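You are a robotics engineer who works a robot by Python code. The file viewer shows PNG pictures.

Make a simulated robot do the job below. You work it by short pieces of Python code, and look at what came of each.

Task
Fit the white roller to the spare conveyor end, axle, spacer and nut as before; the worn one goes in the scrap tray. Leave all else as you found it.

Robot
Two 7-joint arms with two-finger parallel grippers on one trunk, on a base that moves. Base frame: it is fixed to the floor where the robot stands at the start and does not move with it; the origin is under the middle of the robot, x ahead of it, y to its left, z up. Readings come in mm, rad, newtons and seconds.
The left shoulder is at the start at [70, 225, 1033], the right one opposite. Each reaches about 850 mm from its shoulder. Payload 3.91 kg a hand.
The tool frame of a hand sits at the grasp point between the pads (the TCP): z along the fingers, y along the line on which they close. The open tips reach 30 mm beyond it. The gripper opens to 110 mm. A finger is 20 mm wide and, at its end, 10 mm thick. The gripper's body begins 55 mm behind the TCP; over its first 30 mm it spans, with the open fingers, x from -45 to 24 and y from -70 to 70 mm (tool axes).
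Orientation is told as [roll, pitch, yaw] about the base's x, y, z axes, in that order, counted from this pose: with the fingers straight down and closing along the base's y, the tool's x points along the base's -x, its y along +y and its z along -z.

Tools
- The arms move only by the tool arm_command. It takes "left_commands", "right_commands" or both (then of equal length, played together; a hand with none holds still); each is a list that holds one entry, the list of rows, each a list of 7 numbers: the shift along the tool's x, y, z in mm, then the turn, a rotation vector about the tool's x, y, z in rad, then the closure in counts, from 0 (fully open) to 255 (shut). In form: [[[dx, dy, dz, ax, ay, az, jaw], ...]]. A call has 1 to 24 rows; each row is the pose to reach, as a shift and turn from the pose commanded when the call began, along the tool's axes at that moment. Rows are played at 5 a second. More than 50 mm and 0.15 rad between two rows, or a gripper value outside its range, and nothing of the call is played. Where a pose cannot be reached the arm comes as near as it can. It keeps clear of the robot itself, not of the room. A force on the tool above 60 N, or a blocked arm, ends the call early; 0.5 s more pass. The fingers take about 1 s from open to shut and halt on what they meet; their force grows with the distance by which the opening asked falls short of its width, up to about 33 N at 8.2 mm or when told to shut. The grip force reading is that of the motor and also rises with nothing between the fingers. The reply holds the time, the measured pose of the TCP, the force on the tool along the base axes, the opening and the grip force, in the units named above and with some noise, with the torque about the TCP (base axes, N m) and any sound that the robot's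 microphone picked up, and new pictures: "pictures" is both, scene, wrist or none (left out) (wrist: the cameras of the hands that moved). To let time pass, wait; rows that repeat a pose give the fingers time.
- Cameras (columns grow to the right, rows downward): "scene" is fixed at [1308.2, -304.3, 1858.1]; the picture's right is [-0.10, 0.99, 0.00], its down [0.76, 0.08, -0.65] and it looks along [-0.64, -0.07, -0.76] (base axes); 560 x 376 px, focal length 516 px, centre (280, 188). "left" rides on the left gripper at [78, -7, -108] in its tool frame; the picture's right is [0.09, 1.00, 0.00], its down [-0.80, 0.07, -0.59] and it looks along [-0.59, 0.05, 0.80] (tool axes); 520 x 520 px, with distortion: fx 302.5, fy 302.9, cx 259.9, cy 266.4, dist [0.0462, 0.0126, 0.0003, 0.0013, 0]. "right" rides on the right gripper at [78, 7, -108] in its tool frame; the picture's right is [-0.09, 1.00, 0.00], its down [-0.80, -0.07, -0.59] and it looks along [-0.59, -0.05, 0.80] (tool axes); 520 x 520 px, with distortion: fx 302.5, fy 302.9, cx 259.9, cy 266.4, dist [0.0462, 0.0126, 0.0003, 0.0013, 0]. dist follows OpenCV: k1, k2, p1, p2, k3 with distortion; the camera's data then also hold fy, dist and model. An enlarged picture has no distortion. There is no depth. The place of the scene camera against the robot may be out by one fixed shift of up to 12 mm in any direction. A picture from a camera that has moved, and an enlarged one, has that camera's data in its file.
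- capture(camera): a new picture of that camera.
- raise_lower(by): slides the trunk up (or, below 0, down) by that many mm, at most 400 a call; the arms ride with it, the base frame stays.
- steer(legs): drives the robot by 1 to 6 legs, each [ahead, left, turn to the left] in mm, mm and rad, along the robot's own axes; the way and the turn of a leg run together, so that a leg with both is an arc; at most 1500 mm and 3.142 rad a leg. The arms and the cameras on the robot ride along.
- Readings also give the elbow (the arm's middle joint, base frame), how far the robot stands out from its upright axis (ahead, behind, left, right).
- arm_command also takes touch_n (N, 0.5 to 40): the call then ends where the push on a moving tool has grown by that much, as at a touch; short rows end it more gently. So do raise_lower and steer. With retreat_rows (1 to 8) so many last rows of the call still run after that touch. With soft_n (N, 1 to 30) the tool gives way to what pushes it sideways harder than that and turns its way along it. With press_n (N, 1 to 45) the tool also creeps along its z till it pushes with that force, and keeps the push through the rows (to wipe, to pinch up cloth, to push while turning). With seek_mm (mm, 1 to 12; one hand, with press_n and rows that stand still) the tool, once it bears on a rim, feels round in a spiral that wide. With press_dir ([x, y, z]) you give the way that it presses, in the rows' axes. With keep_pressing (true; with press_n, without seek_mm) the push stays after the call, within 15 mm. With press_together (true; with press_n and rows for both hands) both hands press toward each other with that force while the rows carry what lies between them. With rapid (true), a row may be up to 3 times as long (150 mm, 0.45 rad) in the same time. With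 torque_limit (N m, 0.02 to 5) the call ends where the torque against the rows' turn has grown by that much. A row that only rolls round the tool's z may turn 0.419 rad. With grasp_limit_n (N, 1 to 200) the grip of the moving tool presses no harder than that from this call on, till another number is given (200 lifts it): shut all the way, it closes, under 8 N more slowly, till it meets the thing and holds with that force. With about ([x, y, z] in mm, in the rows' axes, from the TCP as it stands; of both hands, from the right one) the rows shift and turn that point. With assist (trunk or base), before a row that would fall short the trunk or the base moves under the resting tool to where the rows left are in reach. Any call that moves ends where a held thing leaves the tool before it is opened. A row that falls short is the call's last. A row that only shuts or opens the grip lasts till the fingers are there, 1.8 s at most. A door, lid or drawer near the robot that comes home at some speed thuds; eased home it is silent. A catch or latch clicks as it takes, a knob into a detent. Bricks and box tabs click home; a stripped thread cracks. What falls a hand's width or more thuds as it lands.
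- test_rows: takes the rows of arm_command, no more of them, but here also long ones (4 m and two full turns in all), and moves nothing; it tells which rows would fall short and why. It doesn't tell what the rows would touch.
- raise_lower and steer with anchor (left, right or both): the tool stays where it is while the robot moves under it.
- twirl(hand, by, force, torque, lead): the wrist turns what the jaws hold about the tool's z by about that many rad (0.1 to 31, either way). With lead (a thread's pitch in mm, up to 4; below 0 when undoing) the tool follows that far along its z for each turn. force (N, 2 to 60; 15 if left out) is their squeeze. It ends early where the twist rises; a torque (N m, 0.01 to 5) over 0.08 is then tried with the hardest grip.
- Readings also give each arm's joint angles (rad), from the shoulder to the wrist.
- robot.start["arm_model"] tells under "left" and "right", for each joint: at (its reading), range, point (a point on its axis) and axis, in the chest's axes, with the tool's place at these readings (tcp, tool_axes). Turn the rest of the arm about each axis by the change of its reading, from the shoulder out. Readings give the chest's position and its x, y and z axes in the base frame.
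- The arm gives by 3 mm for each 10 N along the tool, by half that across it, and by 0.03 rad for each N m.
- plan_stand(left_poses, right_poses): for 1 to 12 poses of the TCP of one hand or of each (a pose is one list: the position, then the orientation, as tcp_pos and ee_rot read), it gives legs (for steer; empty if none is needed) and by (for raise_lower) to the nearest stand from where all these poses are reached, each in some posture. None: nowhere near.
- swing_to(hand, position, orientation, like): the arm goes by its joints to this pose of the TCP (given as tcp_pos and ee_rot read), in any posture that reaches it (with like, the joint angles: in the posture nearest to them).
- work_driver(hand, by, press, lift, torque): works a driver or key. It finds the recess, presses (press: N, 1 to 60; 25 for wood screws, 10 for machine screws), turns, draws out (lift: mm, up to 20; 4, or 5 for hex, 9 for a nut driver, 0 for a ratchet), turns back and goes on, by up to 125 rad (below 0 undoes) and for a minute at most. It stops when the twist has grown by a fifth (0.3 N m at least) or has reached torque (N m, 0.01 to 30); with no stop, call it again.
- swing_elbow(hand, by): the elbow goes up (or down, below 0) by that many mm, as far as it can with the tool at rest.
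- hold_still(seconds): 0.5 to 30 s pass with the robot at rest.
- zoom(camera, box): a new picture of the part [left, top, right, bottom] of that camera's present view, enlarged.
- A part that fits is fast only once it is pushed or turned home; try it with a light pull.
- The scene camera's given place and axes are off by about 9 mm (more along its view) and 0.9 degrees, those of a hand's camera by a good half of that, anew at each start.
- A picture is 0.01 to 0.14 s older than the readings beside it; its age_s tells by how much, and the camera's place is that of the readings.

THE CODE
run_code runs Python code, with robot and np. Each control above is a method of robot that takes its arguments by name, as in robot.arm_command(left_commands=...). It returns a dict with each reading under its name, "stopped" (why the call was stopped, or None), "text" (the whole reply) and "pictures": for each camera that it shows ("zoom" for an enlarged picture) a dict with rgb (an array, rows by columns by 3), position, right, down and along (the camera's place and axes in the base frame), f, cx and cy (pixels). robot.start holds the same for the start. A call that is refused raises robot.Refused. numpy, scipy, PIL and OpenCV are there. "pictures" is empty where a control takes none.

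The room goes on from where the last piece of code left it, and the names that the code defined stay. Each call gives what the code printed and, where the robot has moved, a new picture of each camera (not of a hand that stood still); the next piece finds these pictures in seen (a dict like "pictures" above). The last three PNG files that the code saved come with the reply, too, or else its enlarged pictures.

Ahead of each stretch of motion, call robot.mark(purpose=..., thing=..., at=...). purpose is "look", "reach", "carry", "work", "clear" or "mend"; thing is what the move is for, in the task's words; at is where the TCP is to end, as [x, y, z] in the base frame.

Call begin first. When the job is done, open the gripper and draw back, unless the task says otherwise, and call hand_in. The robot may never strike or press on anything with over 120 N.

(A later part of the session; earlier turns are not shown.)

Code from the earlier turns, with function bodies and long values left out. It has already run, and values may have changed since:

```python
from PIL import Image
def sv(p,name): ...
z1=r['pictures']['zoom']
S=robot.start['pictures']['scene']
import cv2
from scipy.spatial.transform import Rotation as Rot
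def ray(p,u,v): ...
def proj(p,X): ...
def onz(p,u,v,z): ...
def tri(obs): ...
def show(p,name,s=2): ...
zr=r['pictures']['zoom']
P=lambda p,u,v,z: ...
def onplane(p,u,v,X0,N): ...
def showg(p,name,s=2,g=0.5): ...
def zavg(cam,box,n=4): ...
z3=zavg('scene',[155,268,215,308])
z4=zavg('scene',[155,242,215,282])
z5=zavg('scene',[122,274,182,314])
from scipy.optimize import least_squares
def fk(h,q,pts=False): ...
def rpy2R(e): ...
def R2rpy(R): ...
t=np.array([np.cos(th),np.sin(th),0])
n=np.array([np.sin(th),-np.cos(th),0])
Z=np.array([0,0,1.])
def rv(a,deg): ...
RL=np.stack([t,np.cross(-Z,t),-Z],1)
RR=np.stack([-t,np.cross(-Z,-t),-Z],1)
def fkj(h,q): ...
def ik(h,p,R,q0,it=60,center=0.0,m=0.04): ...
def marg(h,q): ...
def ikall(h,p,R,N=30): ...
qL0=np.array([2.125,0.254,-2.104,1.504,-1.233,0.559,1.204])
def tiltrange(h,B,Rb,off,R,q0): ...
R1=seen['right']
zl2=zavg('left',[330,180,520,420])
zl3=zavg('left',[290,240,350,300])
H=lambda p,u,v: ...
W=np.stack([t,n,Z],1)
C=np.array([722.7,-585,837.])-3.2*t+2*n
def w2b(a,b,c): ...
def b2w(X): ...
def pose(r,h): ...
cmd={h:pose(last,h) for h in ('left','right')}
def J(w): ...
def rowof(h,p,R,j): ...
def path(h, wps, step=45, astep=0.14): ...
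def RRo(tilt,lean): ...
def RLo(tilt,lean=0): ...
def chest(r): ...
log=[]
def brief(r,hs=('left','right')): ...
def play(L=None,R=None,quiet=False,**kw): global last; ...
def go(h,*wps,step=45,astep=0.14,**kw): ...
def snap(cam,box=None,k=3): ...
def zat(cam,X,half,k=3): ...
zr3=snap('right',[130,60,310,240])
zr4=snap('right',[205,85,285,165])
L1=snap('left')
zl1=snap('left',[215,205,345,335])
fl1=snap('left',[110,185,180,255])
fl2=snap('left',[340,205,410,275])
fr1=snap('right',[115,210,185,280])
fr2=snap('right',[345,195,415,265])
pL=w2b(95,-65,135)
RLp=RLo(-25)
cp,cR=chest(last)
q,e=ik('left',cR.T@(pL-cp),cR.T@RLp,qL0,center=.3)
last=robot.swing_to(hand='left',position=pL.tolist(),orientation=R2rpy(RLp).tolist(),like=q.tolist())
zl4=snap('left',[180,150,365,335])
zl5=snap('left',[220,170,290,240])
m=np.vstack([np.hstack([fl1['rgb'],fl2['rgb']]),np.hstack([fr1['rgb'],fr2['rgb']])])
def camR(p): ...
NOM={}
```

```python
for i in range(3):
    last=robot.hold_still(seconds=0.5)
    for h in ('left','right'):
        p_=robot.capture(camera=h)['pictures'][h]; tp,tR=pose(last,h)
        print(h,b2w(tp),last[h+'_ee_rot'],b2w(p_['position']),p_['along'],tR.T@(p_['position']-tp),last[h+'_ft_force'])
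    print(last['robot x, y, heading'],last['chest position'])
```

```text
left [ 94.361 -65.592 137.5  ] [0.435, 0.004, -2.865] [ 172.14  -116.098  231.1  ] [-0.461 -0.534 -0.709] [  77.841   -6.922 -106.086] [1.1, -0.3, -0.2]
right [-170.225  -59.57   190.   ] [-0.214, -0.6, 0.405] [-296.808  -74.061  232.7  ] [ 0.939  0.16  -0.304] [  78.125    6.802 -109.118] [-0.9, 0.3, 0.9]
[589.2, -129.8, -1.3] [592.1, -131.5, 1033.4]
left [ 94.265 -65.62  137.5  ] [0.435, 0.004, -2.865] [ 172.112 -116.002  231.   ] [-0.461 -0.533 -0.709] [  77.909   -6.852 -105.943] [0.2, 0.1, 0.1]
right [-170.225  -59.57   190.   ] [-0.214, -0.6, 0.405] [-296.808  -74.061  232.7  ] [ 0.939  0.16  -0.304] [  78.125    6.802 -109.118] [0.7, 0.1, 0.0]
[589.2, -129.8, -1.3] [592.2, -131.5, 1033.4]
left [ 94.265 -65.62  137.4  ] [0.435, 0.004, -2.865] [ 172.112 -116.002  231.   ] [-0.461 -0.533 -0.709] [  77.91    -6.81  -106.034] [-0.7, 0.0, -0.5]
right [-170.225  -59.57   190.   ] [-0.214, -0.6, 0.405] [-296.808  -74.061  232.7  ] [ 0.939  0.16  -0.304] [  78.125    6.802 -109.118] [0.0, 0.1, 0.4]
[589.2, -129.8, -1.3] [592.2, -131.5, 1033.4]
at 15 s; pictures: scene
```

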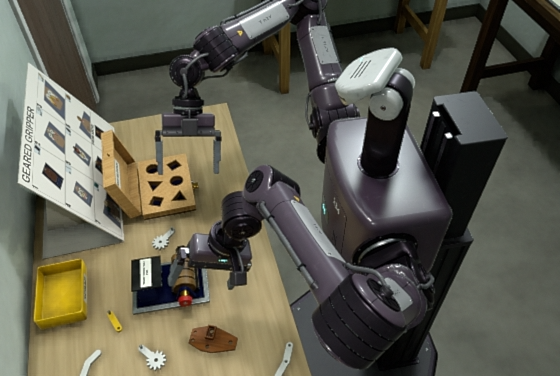

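```python
for p_,tp,e in ((L1,[639.5,-430.7,1057.2],[0.003,0.002,-1.295]),(R1,[277.6,-635.7,1040.7],[0.001,0.001,-1.296])):
    tR=rpy2R(e); print(tR.T@(p_['position']-np.array(tp)),(tR.T@camR(p_)).T.ravel())
NOM={'left':(np.array([78,-7,-108.]),NOM['left'][1]),'right':(np.array([78,7,-108.]),NOM['right'][1])}
PAR=dict(ot=(0,20),on=(0,20),oz=(0,20),yaw=(0,.1),a1=(60,5),b1=(52,5),b2=(118,5),h1=(42,8),a2=(50,5),b3=(42,5),b4=(108,5),h2=(36,8),a3=(39,5),b5=(45,8),b6=(105,8),h3=(20,8),
 a4=(36,5),b7=(31,5),b8=(25,5),h4=(19,8),a5=(65,8),a5i=(49,5),rh=(14,3),ph=(0,.1),a6=(77,8),fw=(10,.5),fz=(30,.7))
for c,(sp,sr) in dict(left=(4,.008),right=(4,.008),scene=(12,.015)).items():
    for i in range(3): PAR[c+'p%d'%i]=(0,sp); PAR[c+'r%d'%i]=(0,sr)
FREE={}
def free(nm,x):
    for i in range(3): PAR[nm+str(i)]=(x[i],50)
    FREE[nm]=1
def mpt(nm,v):
    if nm in FREE: return np.array([v[nm+str(i)] for i in range(3)])
    k=nm[0]
    if k in 'SBT':
        s=1 if nm[1]=='+' else -1; far=nm[2]=='f'
        if k=='S': return np.array([s*v['a1'],v['b2'] if far else -v['b1'],-v['h1']])
        if k=='B': return np.array([s*v['a2'],v['b4'] if far else -v['b3'],-v['h2']])
        if k=='T': return np.array([s*v['a3'],v['b6'] if far else v['b5'],v['h3']])
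    if k=='R': return np.array([(1 if nm[1]=='+' else -1)*v['a4'],(1 if nm[2]=='f' else -1)*v['b7'],-v['h4']])
    if k in 'Hh':
        a=v['ph']+int(nm[1])*np.pi/3; return np.array([-v['a5' if k=='H' else 'a5i'],v['rh']*np.cos(a),v['rh']*np.sin(a)])
    if nm=='tip': return np.array([v['a6'],0,0])
def o2b(x,v):
    Ry=rv(Z,np.degrees(v['yaw'])); return w2b(v['ot'],v['on'],v['oz'])+(np.atleast_2d(x)@(Ry@W).T).reshape(np.shape(x))
def cal(p,v=None,cam=None):
    v=v or VV; c=cam or p['cam']; Rc=camR(p); q=dict(p)
    q['position']=p['position']+Rc@np.array([v[c+'p%d'%i] for i in range(3)])
    Rn=Rc@Rot.from_rotvec([v[c+'r%d'%i] for i in range(3)]).as_matrix()
    q['right'],q['down'],q['along']=Rn.T; return q
def toolcam(p,h):
    q=dict(p); q['position']=NOM[h][0]; q['right'],q['down'],q['along']=NOM[h][1].T; q['cam']=h; return q
for p_ in (z1,z3,z4,z5,S): p_['cam']='scene'
zr['cam']='right'
OBS=[(z1,'s',{'S-n':(748,175),'S+n':(790,590),'S+f':(70,710),'B-n':(708,199),'B+n':(744,548),'T-n':(328,164),'T-f':(53,206),'T+f':(53,497),'T+n':(341,453),'tip':(565,615),'la':(141,205),'lb':(237,191),'lc':(244,448),'ld':(144,464)}),
(z3,'s',{'S+n':(1019,609),'B+n':(924,529),'R+n':(814,371),'tip':(570,667)}),
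(z4,'s',{'S-n':(932,275),'B-n':(856,321),'R-n':(768,351),'R-f':(280,426),'H0':(381,146),'H1':(423,79),'H2':(537,61),'H3':(607,109),'h2':(545,169),'h1':(430,187),'T-n':(101,252)}),
(z5,'s',{'T+n':(745,228),'T+f':(168,318),'S+f':(200,742),'B+f':(274,628),'R+f':(927,339),'lc':(547,219),'ld':(350,252)}),
(zl1,'L1',{'S-n':(148,105),'S+n':(843,168),'B-n':(200,181),'B+n':(782,230),'R-n':(274,293),'R+n':(703,325),'T+n':(668,811),'T-n':(212,779),'H3':(79,402),'H2':(72,478),'H1':(69,546)}),
(zr3,'R2',{'S-n':(951,220),'S-f':(40,171),'S+n':(925,629),'B-n':(891,285),'B-f':(103,241),'B+n':(882,624),'R-n':(829,419),'R+n':(831,648),'R-f':(514,399),'T-n':(392,544),'T-f':(53,521),'T+n':(479,775),'T+f':(204,752),'la':(168,546),'lb':(284,554),'lc':(381,760),'ld':(284,752)}),
(zr4,'R2',{'H0':(285,441),'H1':(352,576),'H2':(539,588),'H3':(653,462),'H4':(583,328),'H5':(399,318),'h2':(557,739),'h1':(378,727),'h3':(666,613),'B-n':(1030,328),'R-n':(890,627),'R-f':(184,581)}),
(zl4,'L2',{'S+n':(52,225),'S-n':(72,773),'S+f':(878,158),'B+n':(118,286),'B-n':(127,746),'B+f':(843,219),'R+n':(207,404),'R-n':(202,735),'T+n':(709,436),'T-n':(635,792),'T+f':(1007,394),'T-f':(896,730),'lc':(811,446),'ld':(915,432),'la':(826,737),'lb':(731,758)}),
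(zl5,'L2',{'tip':(528,197)})]
for nm,x in dict(la=(-32,85,20),lb=(-32,65,20),lc=(32,65,20),ld=(32,85,20)).items(): free(nm,x)
FOBS=[('left',fl1,(1,-1),110.2,(327,119)),('left',fl1,(-1,-1),110.2,(357,361)),('left',fl2,(1,1),110.2,(718-520,114)),('left',fl2,(-1,1),110.2,(641-520,345)),
('right',fr1,(1,-1),110.2,(295,656-520)),('right',fr1,(-1,-1),110.2,(368,881-520)),('right',fr2,(1,1),110.2,(699-520,648-520)),('right',fr2,(-1,1),110.2,(663-520,890-520))]
VSIG=(0.4,0.0012)
def fit(verbose=True):
    global VV
    for p_,g,d in OBS:
        if g!='s':
            for i in range(3): PAR[g+'p%d'%i]=(0,VSIG[0]); PAR[g+'r%d'%i]=(0,VSIG[1])
    ks=list(PAR); x0=np.array([PAR[k][0] for k in ks],float); sg=np.array([PAR[k][1] for k in ks],float)
    def res(y,lab=False):
        v=dict(zip(ks,x0+y*sg)); out=[];L=[]
        for p_,g,d in OBS:
            q=cal(p_,v)
            if g!='s': q=cal(q,v,g)
            X=o2b(np.array([mpt(k,v) for k in d]),v); uv=np.array(list(d.values()))/2
            sc=np.linalg.norm(X-q['position'],axis=1)[:,None]/q['f']
            out.append(((proj(q,X)-uv)*sc/0.2).ravel()); L+= [(g,k) for k in d]
        for h,p_,(sx,sy),w,uv in FOBS:
            q=cal(toolcam(p_,h),v); out.append((proj(q,[sx*v['fw'],sy*w/2,v['fz']])[0]-uv)*160/q['f']/0.2); L.append((h,(sx,sy)))
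        o=np.concatenate(out)
        return (o.reshape(-1,2)*.2,L) if lab else np.r_[o,y]
    s=least_squares(res,np.zeros(len(ks)),loss='soft_l1',f_scale=2)
    VV=dict(zip(ks,x0+s.x*sg)); sd=np.sqrt(np.diag(np.linalg.inv(s.jac.T@s.jac)))*sg
    e,L=res(s.x,True); print('cost',round(s.cost,1),'rms',np.sqrt((e**2).mean()).round(3),[(l,x.round(2)) for l,x in zip(L,e) if np.abs(x).max()>.55])
    if verbose: print(' '.join('%s=%.4g(%.1g)'%(k,VV[k],d) for k,d in zip(ks,sd) if k[:-1] not in FREE))
fit()
```

```text
[  74.511   -7.332 -108.974] [ 0.085  0.996  0.    -0.802  0.068 -0.594 -0.592  0.05   0.805]
[  78.636    7.183 -108.914] [-0.09   0.996 -0.001 -0.801 -0.073 -0.595 -0.592 -0.052  0.804]
cost 73.4 rms 0.167 [(('s', 'T+n'), array([-0.64, -0.09])), (('L2', 'T-n'), array([-0.56,  0.15]))]
ot=-1.141(0.4) on=-9.461(0.4) oz=8.568(0.7) yaw=-0.01128(0.002) a1=58.93(0.1) b1=49.11(0.1) b2=118.8(0.3) h1=36.9(0.2) a2=49.54(0.1) b3=39.39(0.1) b4=109(0.3) h2=30.83(0.2) a3=39.31(0.09) b5=44.95(0.1) b6=109.1(0.2) h3=24.14(0.1) a4=35.58(0.09) b7=29.71(0.09) b8=25(5) h4=13.19(0.1) a5=65.81(0.1) a5i=49.97(0.2) rh=13.96(0.06) ph=0.002865(0.004) a6=76.6(0.2) fw=9.732(0.09) fz=30.08(0.6) leftp0=-0.6777(0.4) leftr0=-0.002836(0.002) leftp1=1.333(0.6) leftr1=0.003846(0.002) leftp2=-6.036(0.6) leftr2=-0.008276(0.001) rightp0=-1.527(0.4) rightr0=0.0006198(0.002) rightp1=-3.266(0.5) rightr1=0.005729(0.002) rightp2=-4.606(0.6) rightr2=-0.003894(0.001) scenep0=-1.962(2) scener0=0.00541(0.002) scenep1=3.119(2) scener1=0.005588(0.002) scenep2=17.91(2) scener2=0.01289(0.002) L1p0=0.2378(0.4) L1r0=0.0001691(0.001) L1p1=-0.03709(0.4) L1r1=0.001104(0.001) L1p2=-0.4087(0.4) L1r2=-0.0006881(0.001) R2p0=-0.4444(0.4) R2r0=0.0005132(0.001) R2p1=-0.4365(0.4) R2r1=-0.0005234(0.001) R2p2=0.2594(0.4) R2r2=2.73e-05(0.001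) L2p0=-0.1388(0.4) L2r0=-0.0006637(0.001) L2p1=0.3667(0.4) L2r1=-0.0008286(0.001) L2p2=0.009784(0.3) L2r2=0.001668(0.001)
at 15 s; pictures: none, as the robot has not moved
```

```python
print(log[0].get('left_tcp_pos'),L1['position'])
C0=C.copy(); W0=W.copy()
def o2b(x,v):
    Ry=rv(Z,np.degrees(v['yaw'])); return C0+W0@np.array([v['ot'],v['on'],v['oz']])+(np.atleast_2d(x)@(Ry@W0).T).reshape(np.shape(x))
def setframe():
    global C,W,t,n,RL,RR
    C=o2b(np.zeros(3),VV); W=rv(Z,np.degrees(VV['yaw']))@W0; t=W[:,0].copy(); n=W[:,1].copy()
    RL=np.stack([t,np.cross(-Z,t),-Z],1); RR=np.stack([-t,np.cross(-Z,-t),-Z],1); print('C',C,np.degrees(np.arctan2(t[1],t[0])))
setframe()
def Lp(tt,tilt,back=0,d=22,dn=0,dz=0):
    R=RLo(tilt); return w2b(tt,dn,dz)-R[:,2]*(d+back),R
def Rp(back=0,dt=0,dn=0,dz=0,lean=15,tilt=-30):
    R=RRo(tilt,lean); corner=w2b(-52+dt,dn,dz)+rv(t,tilt)@(-8*Z)
    return corner-R@np.array([-10,0,30.+back]),R
pl=path('left',[(*Lp(72,-55,30),J(44))],step=30,astep=.1); pr=path('right',[(*Rp(30,-3),J(44))],step=30)
N=max(len(pl),len(pr)); pl=path('left',[(*Lp(72,-55,30),J(44),N)]); pr=path('right',[(*Rp(30,-3),J(44),N)])
tl=pl+[(*Lp(72,a),J(44)) for a in (-55,-40,-20,0,10,20,25,30,35)]; trr=pr+[(*Rp(),J(44))]*9
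print(N,robot.test_rows(left_commands=[[rowof('left',*x) for x in tl]],right_commands=[[rowof('right',*x) for x in trr]])['text'])
```

```text
[638.3, -432.7, 1057.9] [ 611.9 -361.3 1166.3]
C [ 716.45  -579.046  845.568] 15.5539510542977
6 left hand would fall short: row 15 (row 15: joint 3 at its end (1 is at the shoulder); short by 1.0 mm and 0.052 rad; the last pose is in reach with the trunk moved by 100.0 mm; with assist the robot looks for a place from which the rows are in reach)
at 15 s; pictures: scene
```

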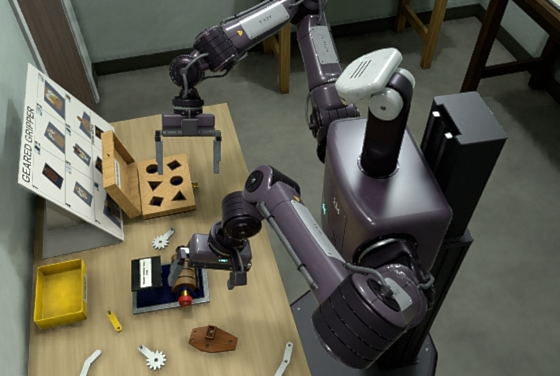

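```python
cmd['left']=pose(last,'left')
pl=path('left',[(*Lp(72,-55,30),J(44),7)]); pr=path('right',[(*Rp(30,-3),J(44),7)])
robot.mark(purpose='reach',thing='nut and axle head',at=pl[-1][0].tolist())
r=play(L=pl,R=pr)
def true_pose(h,p_=None):
    p_=p_ or robot.capture(camera=h)['pictures'][h]; R=camR(p_)@NOM[h][1].T; return p_['position']-R@NOM[h][0],R
def errs(hs=('left','right')):
    for h in hs:
        m=pose(last,h); c=true_pose(h)
        print(h,'read-cmd',(W.T@(m[0]-cmd[h][0])).round(2),(W.T@Rot.from_matrix(m[1]@cmd[h][1].T).as_rotvec()).round(4),'cam-cmd',(W.T@(c[0]-cmd[h][0])).round(2),(W.T@Rot.from_matrix(c[1]@cmd[h][1].T).as_rotvec()).round(4))
errs()
zl6=snap('left',[170,140,350,320]); zr6=snap('right',[170,140,350,320]); showg(zl6,'a.png',g=.55); showg(zr6,'b.png',g=.5)
```

```text
t=17.4 stopped=None
 left w=[ 71.7 -43.3  27.1] F=[0.3 0.5 0.3] M=[-0.01  0.02  0.02] grip 44.1/0.1 q=[ 2.44  0.08 -2.12  2.45 -1.28 -0.48  2.34]
 right w=[-79.7 -23.3  40.2] F=[0.6 0.1 0.9] M=[-0.    0.01  0.  ] grip 44.4/0.0 q=[-0.56  2.54  0.8   2.34 -0.7  -0.02  1.57]
  | left joints allow a turn about the tool's z of: [4.712, -0.698]
  | right joints allow a turn about the tool's z of: [1.396, -4.538]
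left read-cmd [-0.31 -0.71 -2.69] [-0.005 -0.007  0.009] cam-cmd [-0.28  1.93 -1.88] [-0.003 -0.005  0.009]
right read-cmd [ 0.46  0.41 -0.79] [0.002 0.006 0.002] cam-cmd [ 0.66  0.56 -0.06] [0.003 0.005 0.002]
at 17 s; pictures: scene, right, left, a.png, b.png
```

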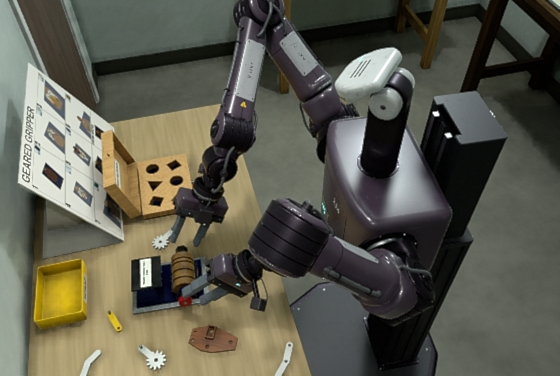

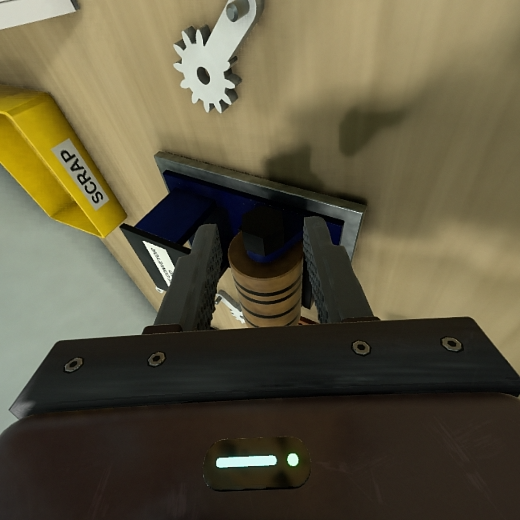

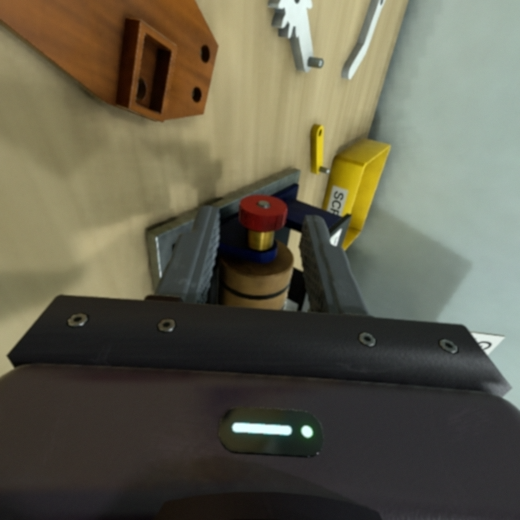

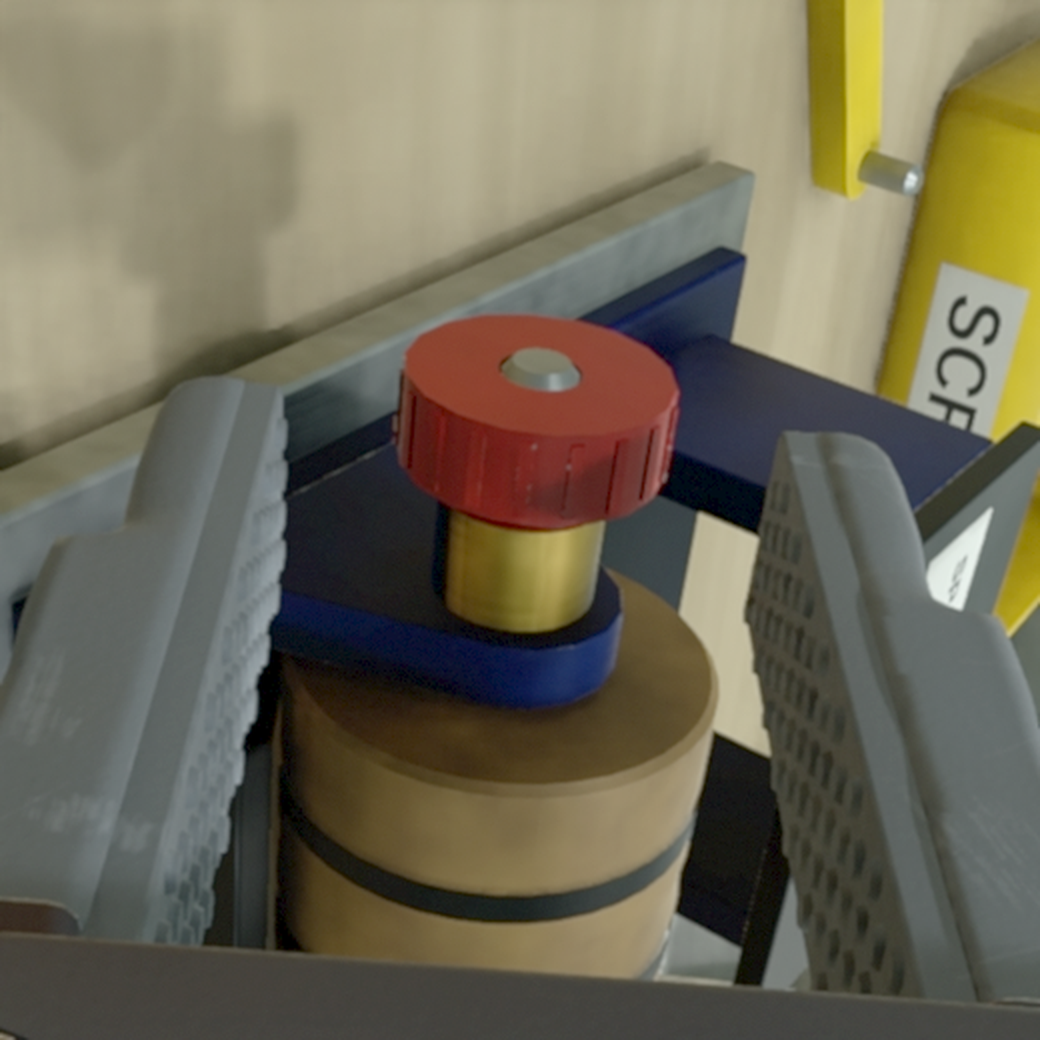

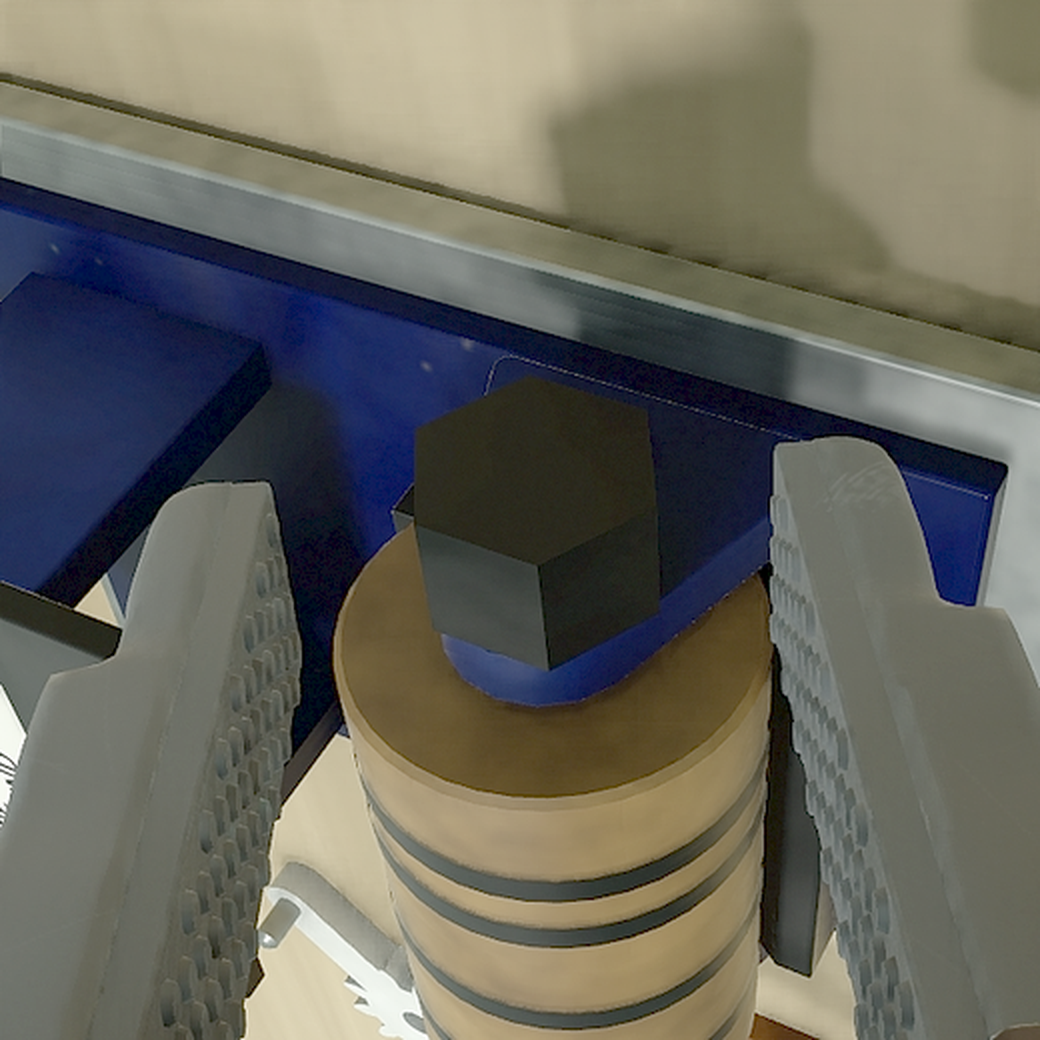

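```python
for k in ('position','right','down','along'): zl1[k]=zl2[k]
zl7=snap('left',[130,150,370,320]); zr7=snap('right',[110,130,380,330])
def ov(p,name,pts=None,circ=(),g=.55,s=2,grp=None):
    a=(255*(p['rgb']/255.)**g).astype(np.uint8); a=cv2.resize(a,None,fx=s,fy=s,interpolation=cv2.INTER_CUBIC); q=cal(p)
    if grp: q=cal(q,VV,grp)
    for X in (pts if pts is not None else []):
        u,v=proj(q,X)[0]*s; cv2.circle(a,(int(u),int(v)),3,(0,255,0),1)
    for c,r_,*ax in circ:
        e1,e2=ax if ax else (n,Z)
        an=np.linspace(0,2*np.pi,49)[:-1]; X=np.array(c)+r_*(np.cos(an)[:,None]*e1+np.sin(an)[:,None]*e2)
        for u,v in proj(q,X)*s: cv2.circle(a,(int(u),int(v)),1,(0,255,255),-1)
    Image.fromarray(a).save(name)
names=[a+b+c for a in 'SBTR' for b in '+-' for c in 'nf']+['H%d'%i for i in range(6)]+['tip']
MP=lambda: o2b(np.array([mpt(k,VV) for k in names]),VV)
ov(zl7,'a.png',MP()); ov(zr7,'b.png',MP())
```

```text
at 17 s; pictures: a.png, b.png
```

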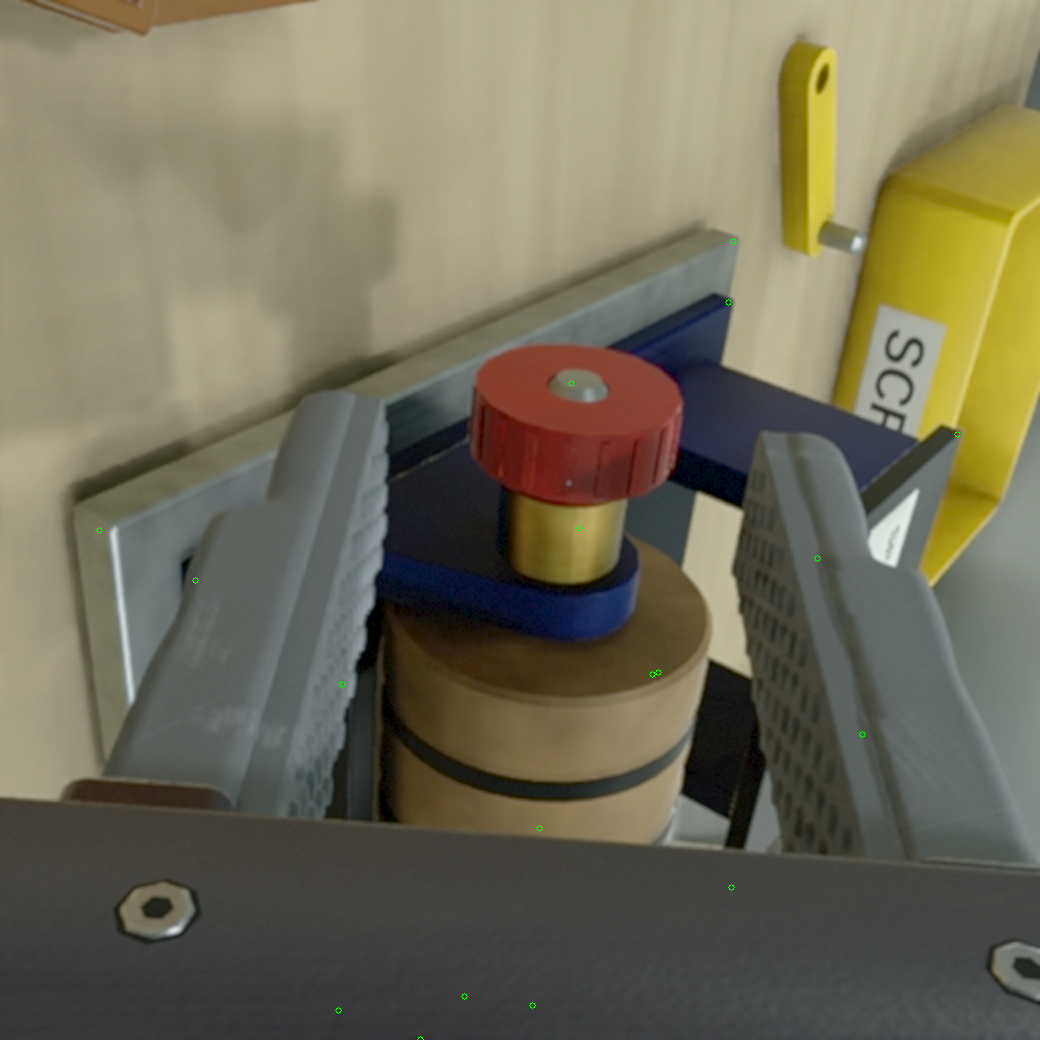

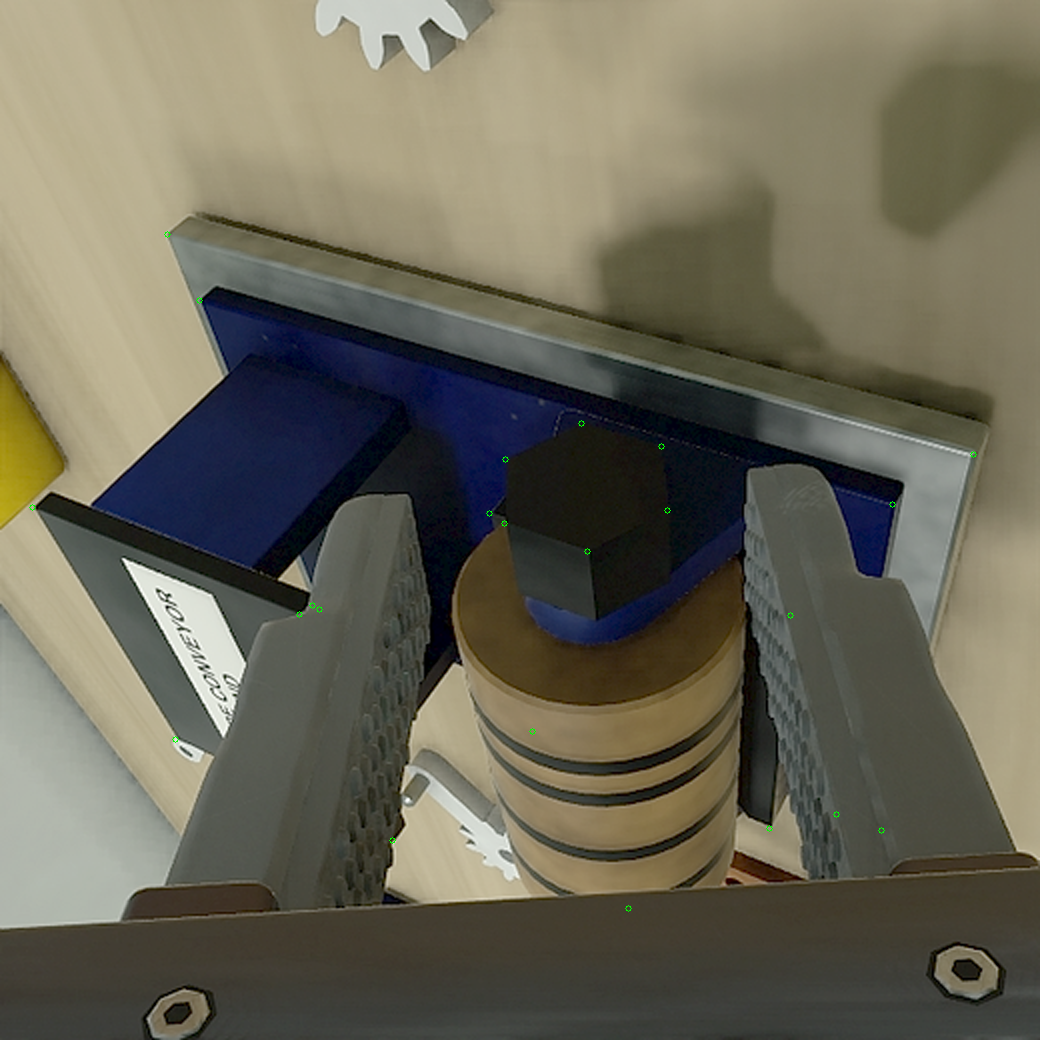

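```python
OBS+= [(zl7,'L3',{'S+n':(113,527),'S+f':(739,238),'B+f':(733,302),'T+f':(960,433),'tip':(578,380)}),
(zl6,'L3',{'tip':(540,362),'S+f':(754,173),'B+f':(746,257)}),
(zr7,'R3',{'S-f':(169,235),'S-n':(972,454),'B-f':(201,302),'B-n':(893,506),'T-f':(35,508),'R+n':(770,826),'R-f':(493,513),'T+f':(176,740),'la':(122,558)}),
(zr6,'R3',{'H0':(415,435),'H1':(414,524),'H2':(539,566),'H3':(657,502),'H4':(647,409),'H5':(529,375),'h2':(550,670),'h1':(431,626),'h3':(661,609),'B-n':(990,497)})]
FOBS+=[('left',zl6,(1,-1),44.1,(280/2,387/2)),('left',zl6,(1,1),44.1,(783/2,431/2)),('right',zr6,(1,-1),44.4,(271/2,482/2)),('right',zr6,(1,1),44.4,(774/2,445/2))]
fit()
READ={'L1':('left',np.array([639.5,-430.7,1057.2]),rpy2R([0.003,0.002,-1.295])),'R2':('right',*pose(log[0],'right')),'L2':('left',C0+W0@np.array([94.3,-65.6,137.5]),rpy2R([0.435,0.004,-2.865])),'L3':('left',*pose(log[1],'left')),'R3':('right',*pose(log[1],'right'))}
def fromread(p_,h,tp,tR):
    q=dict(p_); q['position']=tp+tR@NOM[h][0]; q['right'],q['down'],q['along']=(tR@NOM[h][1]).T; return q
OBS_A=OBS; VA=VV
OBS=[(fromread(p_,*READ[g]) if g!='s' else p_,g,d) for p_,g,d in OBS_A]; fit(); OBS_B=OBS; VB=VV
```

```text
cost 110.4 rms 0.185 [(('s', 'T+n'), array([-0.66, -0.13])), (('R3', 'H0'), array([ 0.04, -0.61])), (('left', (1, -1)), array([ 0.73, -0.08])), (('left', (1, 1)), array([-0.58, -0.05]))]
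ot=-1.041(0.3) on=-9.459(0.4) oz=9.096(0.5) yaw=-0.01067(0.002) a1=59.04(0.1) b1=49.16(0.1) b2=118.9(0.2) h1=36.82(0.1) a2=49.55(0.09) b3=39.48(0.09) b4=109.1(0.2) h2=30.74(0.1) a3=39.34(0.08) b5=44.98(0.1) b6=109.1(0.2) h3=24.28(0.1) a4=35.6(0.08) b7=29.71(0.07) b8=25(5) h4=13.22(0.1) a5=65.92(0.1) a5i=50.17(0.1) rh=13.98(0.05) ph=0.004562(0.004) a6=76.69(0.2) fw=9.723(0.08) fz=29.04(0.6) leftp0=-0.6226(0.3) leftr0=-0.003198(0.002) leftp1=1.839(0.5) leftr1=0.003383(0.001) leftp2=-6.779(0.6) leftr2=-0.008252(0.001) rightp0=-1.862(0.3) rightr0=0.0005117(0.002) rightp1=-2.678(0.4) rightr1=0.007318(0.002) rightp2=-5.389(0.5) rightr2=-0.003696(0.001) scenep0=-1.414(2) scener0=0.005702(0.002) scenep1=2.903(2) scener1=0.005239(0.002) scenep2=16.42(2) scener2=0.01249(0.002) L1p0=-0.03926(0.3) L1r0=6.262e-05(0.001) L1p1=-0.02176(0.4) L1r1=-0.0001193(0.0009) L1p2=-0.03588(0.3) L1r2=-0.0002504(0.001) R2p0=-0.4709(0.4) R2r0=-5.601e-05(0.001) R2p1=-0.5674(0.4) R2r1=-0.001102(0.001) R2p2=0.4747(0.4) R2r2=-0.0004069(0.0009) L2p0=0.01805(0.3) L2r0=-0.0001743(0.001) L2p1=0.1641(0.3) L2r1=-0.0002021(0.001) L2p2=-0.01961(0.3) L2r2=0.001341(0.001) L3p0=-0.4223(0.4) L3r0=-0.0002516(0.001) L3p1=0.1387(0.3) L3r1=-0.0002293(0.001) L3p2=-0.6454(0.5) L3r2=-0.0003269(0.001) R3p0=-0.4462(0.3) R3r0=0.0005523(0.001) R3p1=0.1226(0.3) R3r1=-0.0001896(0.001) R3p2=-0.3409(0.3) R3r2=0.0004283(0.001)
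cost 116.7 rms 0.186 [(('s', 'T+n'), array([-0.66, -0.12])), (('R3', 'H0'), array([ 0.  , -0.61])), (('left', (1, -1)), array([ 0.68, -0.1 ]))]
ot=-0.9783(0.3) on=-9.979(0.4) oz=8.064(0.5) yaw=-0.008603(0.002) a1=59.06(0.1) b1=49.24(0.1) b2=119(0.2) h1=36.82(0.1) a2=49.58(0.09) b3=39.54(0.09) b4=109.1(0.2) h2=30.73(0.1) a3=39.36(0.08) b5=45.01(0.1) b6=109.2(0.2) h3=24.32(0.1) a4=35.62(0.08) b7=29.74(0.07) b8=25(5) h4=13.2(0.1) a5=65.92(0.1) a5i=50.18(0.1) rh=13.99(0.05) ph=0.004258(0.004) a6=76.73(0.2) fw=9.724(0.08) fz=29.69(0.6) leftp0=-0.4534(0.3) leftr0=-0.002359(0.002) leftp1=1.526(0.5) leftr1=0.002623(0.002) leftp2=-5.942(0.5) leftr2=-0.009559(0.001) rightp0=-1.895(0.3) rightr0=0.0005644(0.002) rightp1=-3.024(0.4) rightr1=0.007779(0.002) rightp2=-5.077(0.5) rightr2=-0.004061(0.001) scenep0=-0.05927(2) scener0=0.005392(0.002) scenep1=2.678(2) scener1=0.004338(0.002) scenep2=16.81(2) scener2=0.01065(0.002) L1p0=-0.1903(0.4) L1r0=-0.003255(0.002) L1p1=0.6983(0.5) L1r1=-0.0006074(0.001) L1p2=-0.2103(0.4) L1r2=0.0008791(0.001) R2p0=0.2209(0.3) R2r0=0.0003028(0.001) R2p1=-0.7241(0.4) R2r1=-0.000847(0.001) R2p2=0.1002(0.3) R2r2=-0.000433(0.0009) L2p0=-0.3928(0.3) L2r0=0.001263(0.001) L2p1=-0.3297(0.4) L2r1=-0.0001206(0.001) L2p2=0.7651(0.4) L2r2=-0.0001922(0.0009) L3p0=0.248(0.3) L3r0=0.0008495(0.001) L3p1=-0.2286(0.3) L3r1=0.0003378(0.001) L3p2=-0.4824(0.4) L3r2=-0.0005191(0.001) R3p0=-0.2187(0.3) R3r0=1.994e-05(0.001) R3p1=0.3762(0.4) R3r1=0.0009665(0.001) R3p2=-0.4333(0.3) R3r2=0.0003761(0.001)
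at 17 s; pictures: none, as the robot has not moved
```

```python
FOBS=[(h,p_,s_,w+1.0,uv) for h,p_,s_,w,uv in FOBS]
PAR['fz']=(30,1.2); VSIG=(0.7,0.002); OBS=OBS_A
fit(); setframe()
def handpose(p_,g,h):
    # hand pose in the fitted world from the fitted view
    q=cal(cal(p_),VV,g) if g else p_; tc=cal(toolcam(p_,h)); R=camR(q)@camR(tc).T; return q['position']-R@tc['position'],R
for h,p_,g in (('left',zl6,'L3'),('right',zr6,'R3')):
    hp=handpose(p_,g,h); m=pose(last,h); c=true_pose(h)
    print(h,b2w(hp[0]),'read',b2w(m[0]),'cam',b2w(c[0]),'cmd',b2w(cmd[h][0]),W.T@Rot.from_matrix(hp[1]@m[1].T).as_rotvec())
ov(zl6,'a.png',None,[(w2b(75,0,0),14),(w2b(65,0,0),14),(w2b(75,0,0),4),(w2b(50,0,0),9),(w2b(50,0,0),12),(w2b(42,0,0),12),(w2b(41,0,0),25)],grp='L3')
zl3['cam']='left'
ov(zl3,'b.png',None,[(w2b(75,0,0),14),(w2b(65,0,0),14),(w2b(61,0,0),9),(w2b(65,0,0),8),(w2b(50,0,0),12),(w2b(42,0,0),12),(w2b(41,0,0),25)],grp='L1')
ov(zl1,'c.png',None,[(w2b(-50,0,0),12),(w2b(-42,0,0),12),(w2b(41,0,0),25),(w2b(-41,0,0),25)],grp='L1')
```

```text
cost 97.1 rms 0.173 [(('s', 'T+n'), array([-0.66, -0.13])), (('R3', 'H0'), array([ 0.07, -0.62]))]
ot=-1.152(0.4) on=-9.381(0.5) oz=8.901(0.7) yaw=-0.01005(0.002) a1=59.22(0.1) b1=49.33(0.1) b2=119.3(0.3) h1=36.94(0.1) a2=49.71(0.1) b3=39.61(0.1) b4=109.4(0.3) h2=30.84(0.1) a3=39.46(0.09) b5=45.11(0.1) b6=109.5(0.2) h3=24.35(0.1) a4=35.72(0.1) b7=29.8(0.08) b8=25(5) h4=13.27(0.1) a5=66.13(0.1) a5i=50.33(0.2) rh=14.02(0.06) ph=0.00443(0.004) a6=76.96(0.2) fw=9.803(0.08) fz=29.6(0.9) leftp0=-0.536(0.4) leftr0=-0.00319(0.002) leftp1=1.677(0.7) leftr1=0.003057(0.002) leftp2=-7.701(0.7) leftr2=-0.009015(0.001) rightp0=-2.047(0.4) rightr0=0.0002167(0.002) rightp1=-2.883(0.6) rightr1=0.008369(0.002) rightp2=-6.542(0.7) rightr2=-0.003798(0.001) scenep0=-0.5972(2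) scener0=0.005923(0.002) scenep1=2.565(2) scener1=0.004933(0.002) scenep2=13.15(2) scener2=0.012(0.002) L1p0=-0.1206(0.6) L1r0=-7.434e-05(0.002) L1p1=0.01819(0.6) L1r1=-0.0002394(0.001) L1p2=-0.2232(0.5) L1r2=-0.0001835(0.001) R2p0=-0.5422(0.5) R2r0=-0.0004662(0.002) R2p1=-0.5273(0.5) R2r1=-0.001481(0.002) R2p2=0.5249(0.6) R2r2=-0.0004407(0.001) L2p0=-0.001666(0.5) L2r0=-4.711e-06(0.002) L2p1=0.3628(0.5) L2r1=-7.464e-05(0.002) L2p2=0.1494(0.5) L2r2=0.001773(0.001) L3p0=-0.5518(0.5) L3r0=-0.0007579(0.002) L3p1=0.2217(0.5) L3r1=-0.0002673(0.002) L3p2=-0.9326(0.6) L3r2=-0.0005716(0.002) R3p0=-0.5847(0.5) R3r0=0.0008741(0.002) R3p1=0.07092(0.5) R3r1=0.000154(0.002) R3p2=0.007453(0.4) R3r2=0.0004315(0.001)
C [ 716.461 -579.127  845.901] 15.62399951512415
left [ 72.008 -41.791  27.643] read [ 71.752 -43.302  26.799] cam [ 71.784 -40.663  27.609] cmd [ 72.062 -42.588  29.493] [ 0.002  0.001 -0.   ]
right [-79.558 -22.791  40.852] read [-79.689 -23.455  39.899] cam [-79.489 -23.305  40.626] cmd [-80.149 -23.862  40.689] [ 0.002 -0.001 -0.   ]
at 17 s; pictures: a.png, b.png, c.png
```

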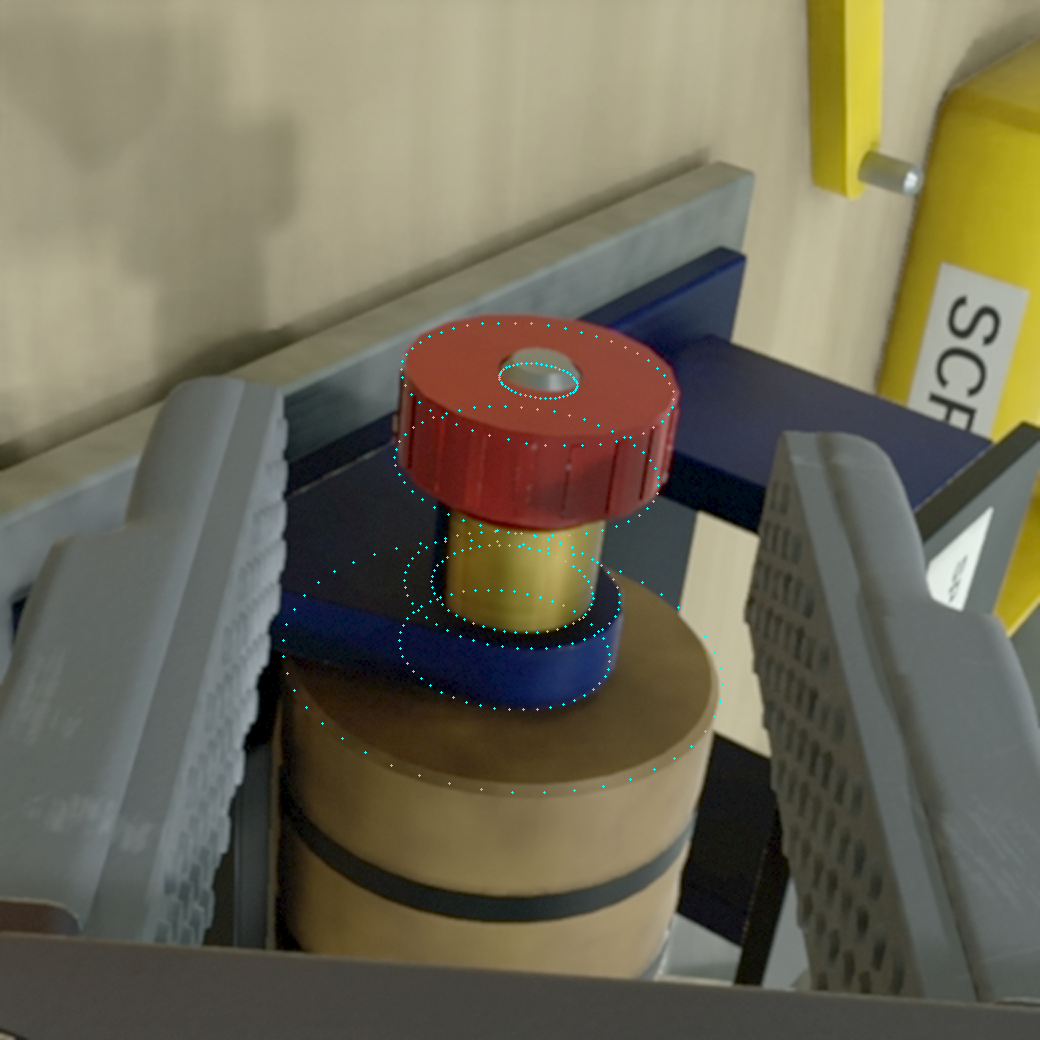

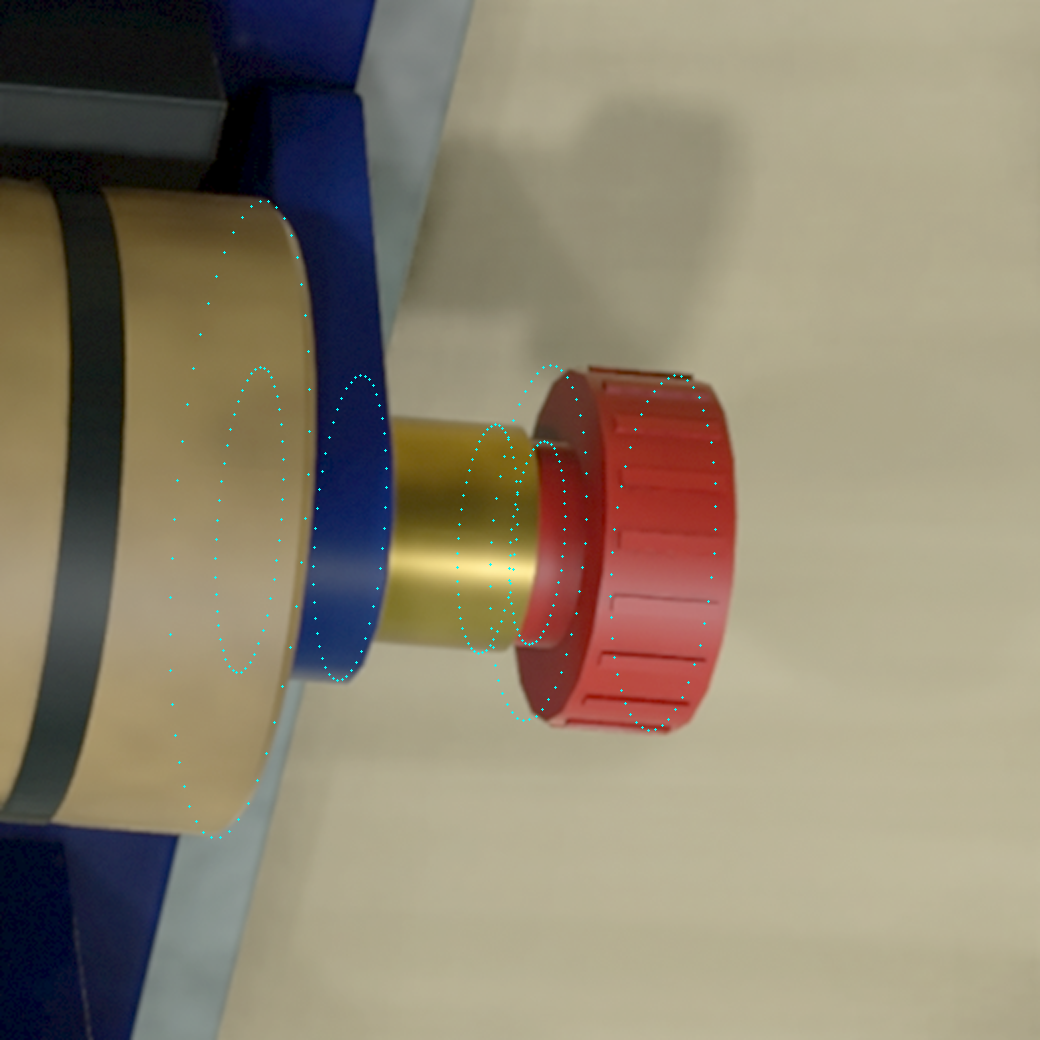

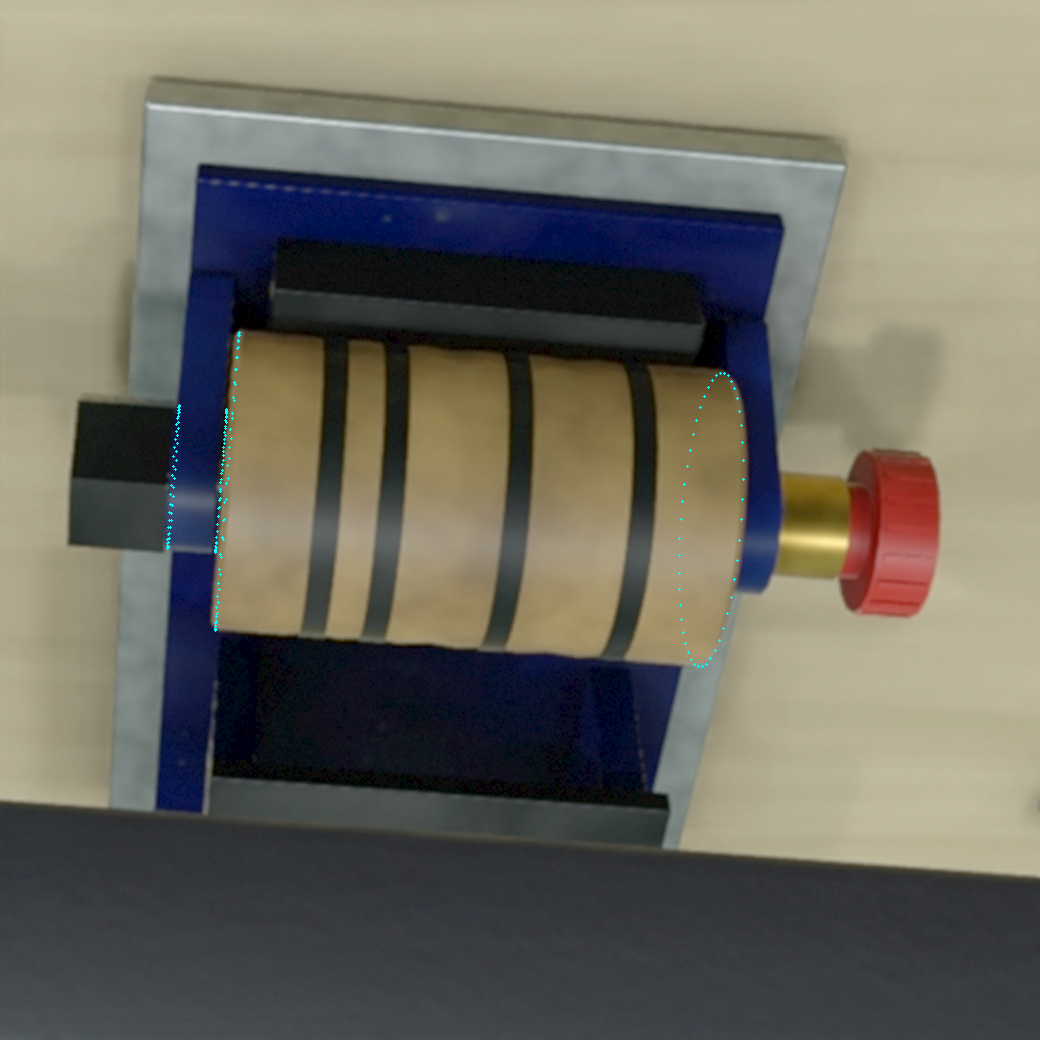

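```python
cmd['left']=handpose(zl6,'L3','left'); cmd['right']=handpose(zr6,'R3','right')
pl=path('left',[(*Lp(72,-55),J(38),3),(None,None,None,1)]); pr=path('right',[(*Rp(),J(34),3),(None,None,None,1)])
robot.mark(purpose='reach',thing='nut and axle head',at=pl[-1][0].tolist())
r=play(L=pl,R=pr,touch_n=8); errs()
if not r['stopped']:
    r=play(L=path('left',[(None,None,255,3)]),R=path('right',[(None,None,255,3)])); errs()
zl8=snap('left',[170,160,350,340]); zr8=snap('right',[170,160,350,340]); ov(zl8,'a.png',MP()); ov(zr8,'b.png',MP())
```

```text
t=19.1 stopped=None
 left w=[ 71.6 -17.1  12.2] F=[-0.  -0.2 -0.4] M=[-0.04  0.01  0.03] grip 37.8/0.0 q=[ 2.38  0.09 -2.2   2.37 -1.21 -0.56  2.22]
 right w=[-68.3  -9.8  15.5] F=[-0.8 -0.2  0.2] M=[0.01 0.03 0.03] grip 34.4/0.1 q=[-0.72  2.56  0.87  2.28 -0.74 -0.11  1.54]
  | left joints allow a turn about the tool's z of: [3.316, -0.873]
  | right joints allow a turn about the tool's z of: [1.571, -4.538]
left read-cmd [-0.42  0.94 -0.42] [-0.     0.003 -0.   ] cam-cmd [-0.43  1.94 -0.88] [-0.     0.006 -0.   ]
right read-cmd [ 1.17 -0.57 -0.43] [-0.003 -0.006 -0.002] cam-cmd [ 1.33 -0.76  0.82] [-0.003 -0.004 -0.001]
t=20.3 stopped=None
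 left w=[ 72.8 -17.3  13.1] F=[-0.3 -1.1  2.6] M=[-0.05  0.02  0.02] grip 26.0/33.3 q=[ 2.38  0.09 -2.2   2.37 -1.21 -0.56  2.22]
 right w=[-69.6  -9.9  15.9] F=[-0.4  2.5  1. ] M=[ 0.05 -0.05  0.06] grip 23.1/32.6 q=[-0.72  2.56  0.87  2.28 -0.74 -0.1   1.54]
  | left joints allow a turn about the tool's z of: [3.316, -0.873]
  | right joints allow a turn about the tool's z of: [1.571, -4.538]
left read-cmd [0.78 0.76 0.48] [-0.001  0.003  0.001] cam-cmd [ 0.55 -0.38  1.51] [-0.002  0.004  0.001]
right read-cmd [-0.13 -0.73 -0.03] [-0.003 -0.001 -0.002] cam-cmd [ 1.49 -2.66 -0.02] [-0.001 -0.004 -0.001]
at 20 s; pictures: scene, right, left, a.png, b.png
```

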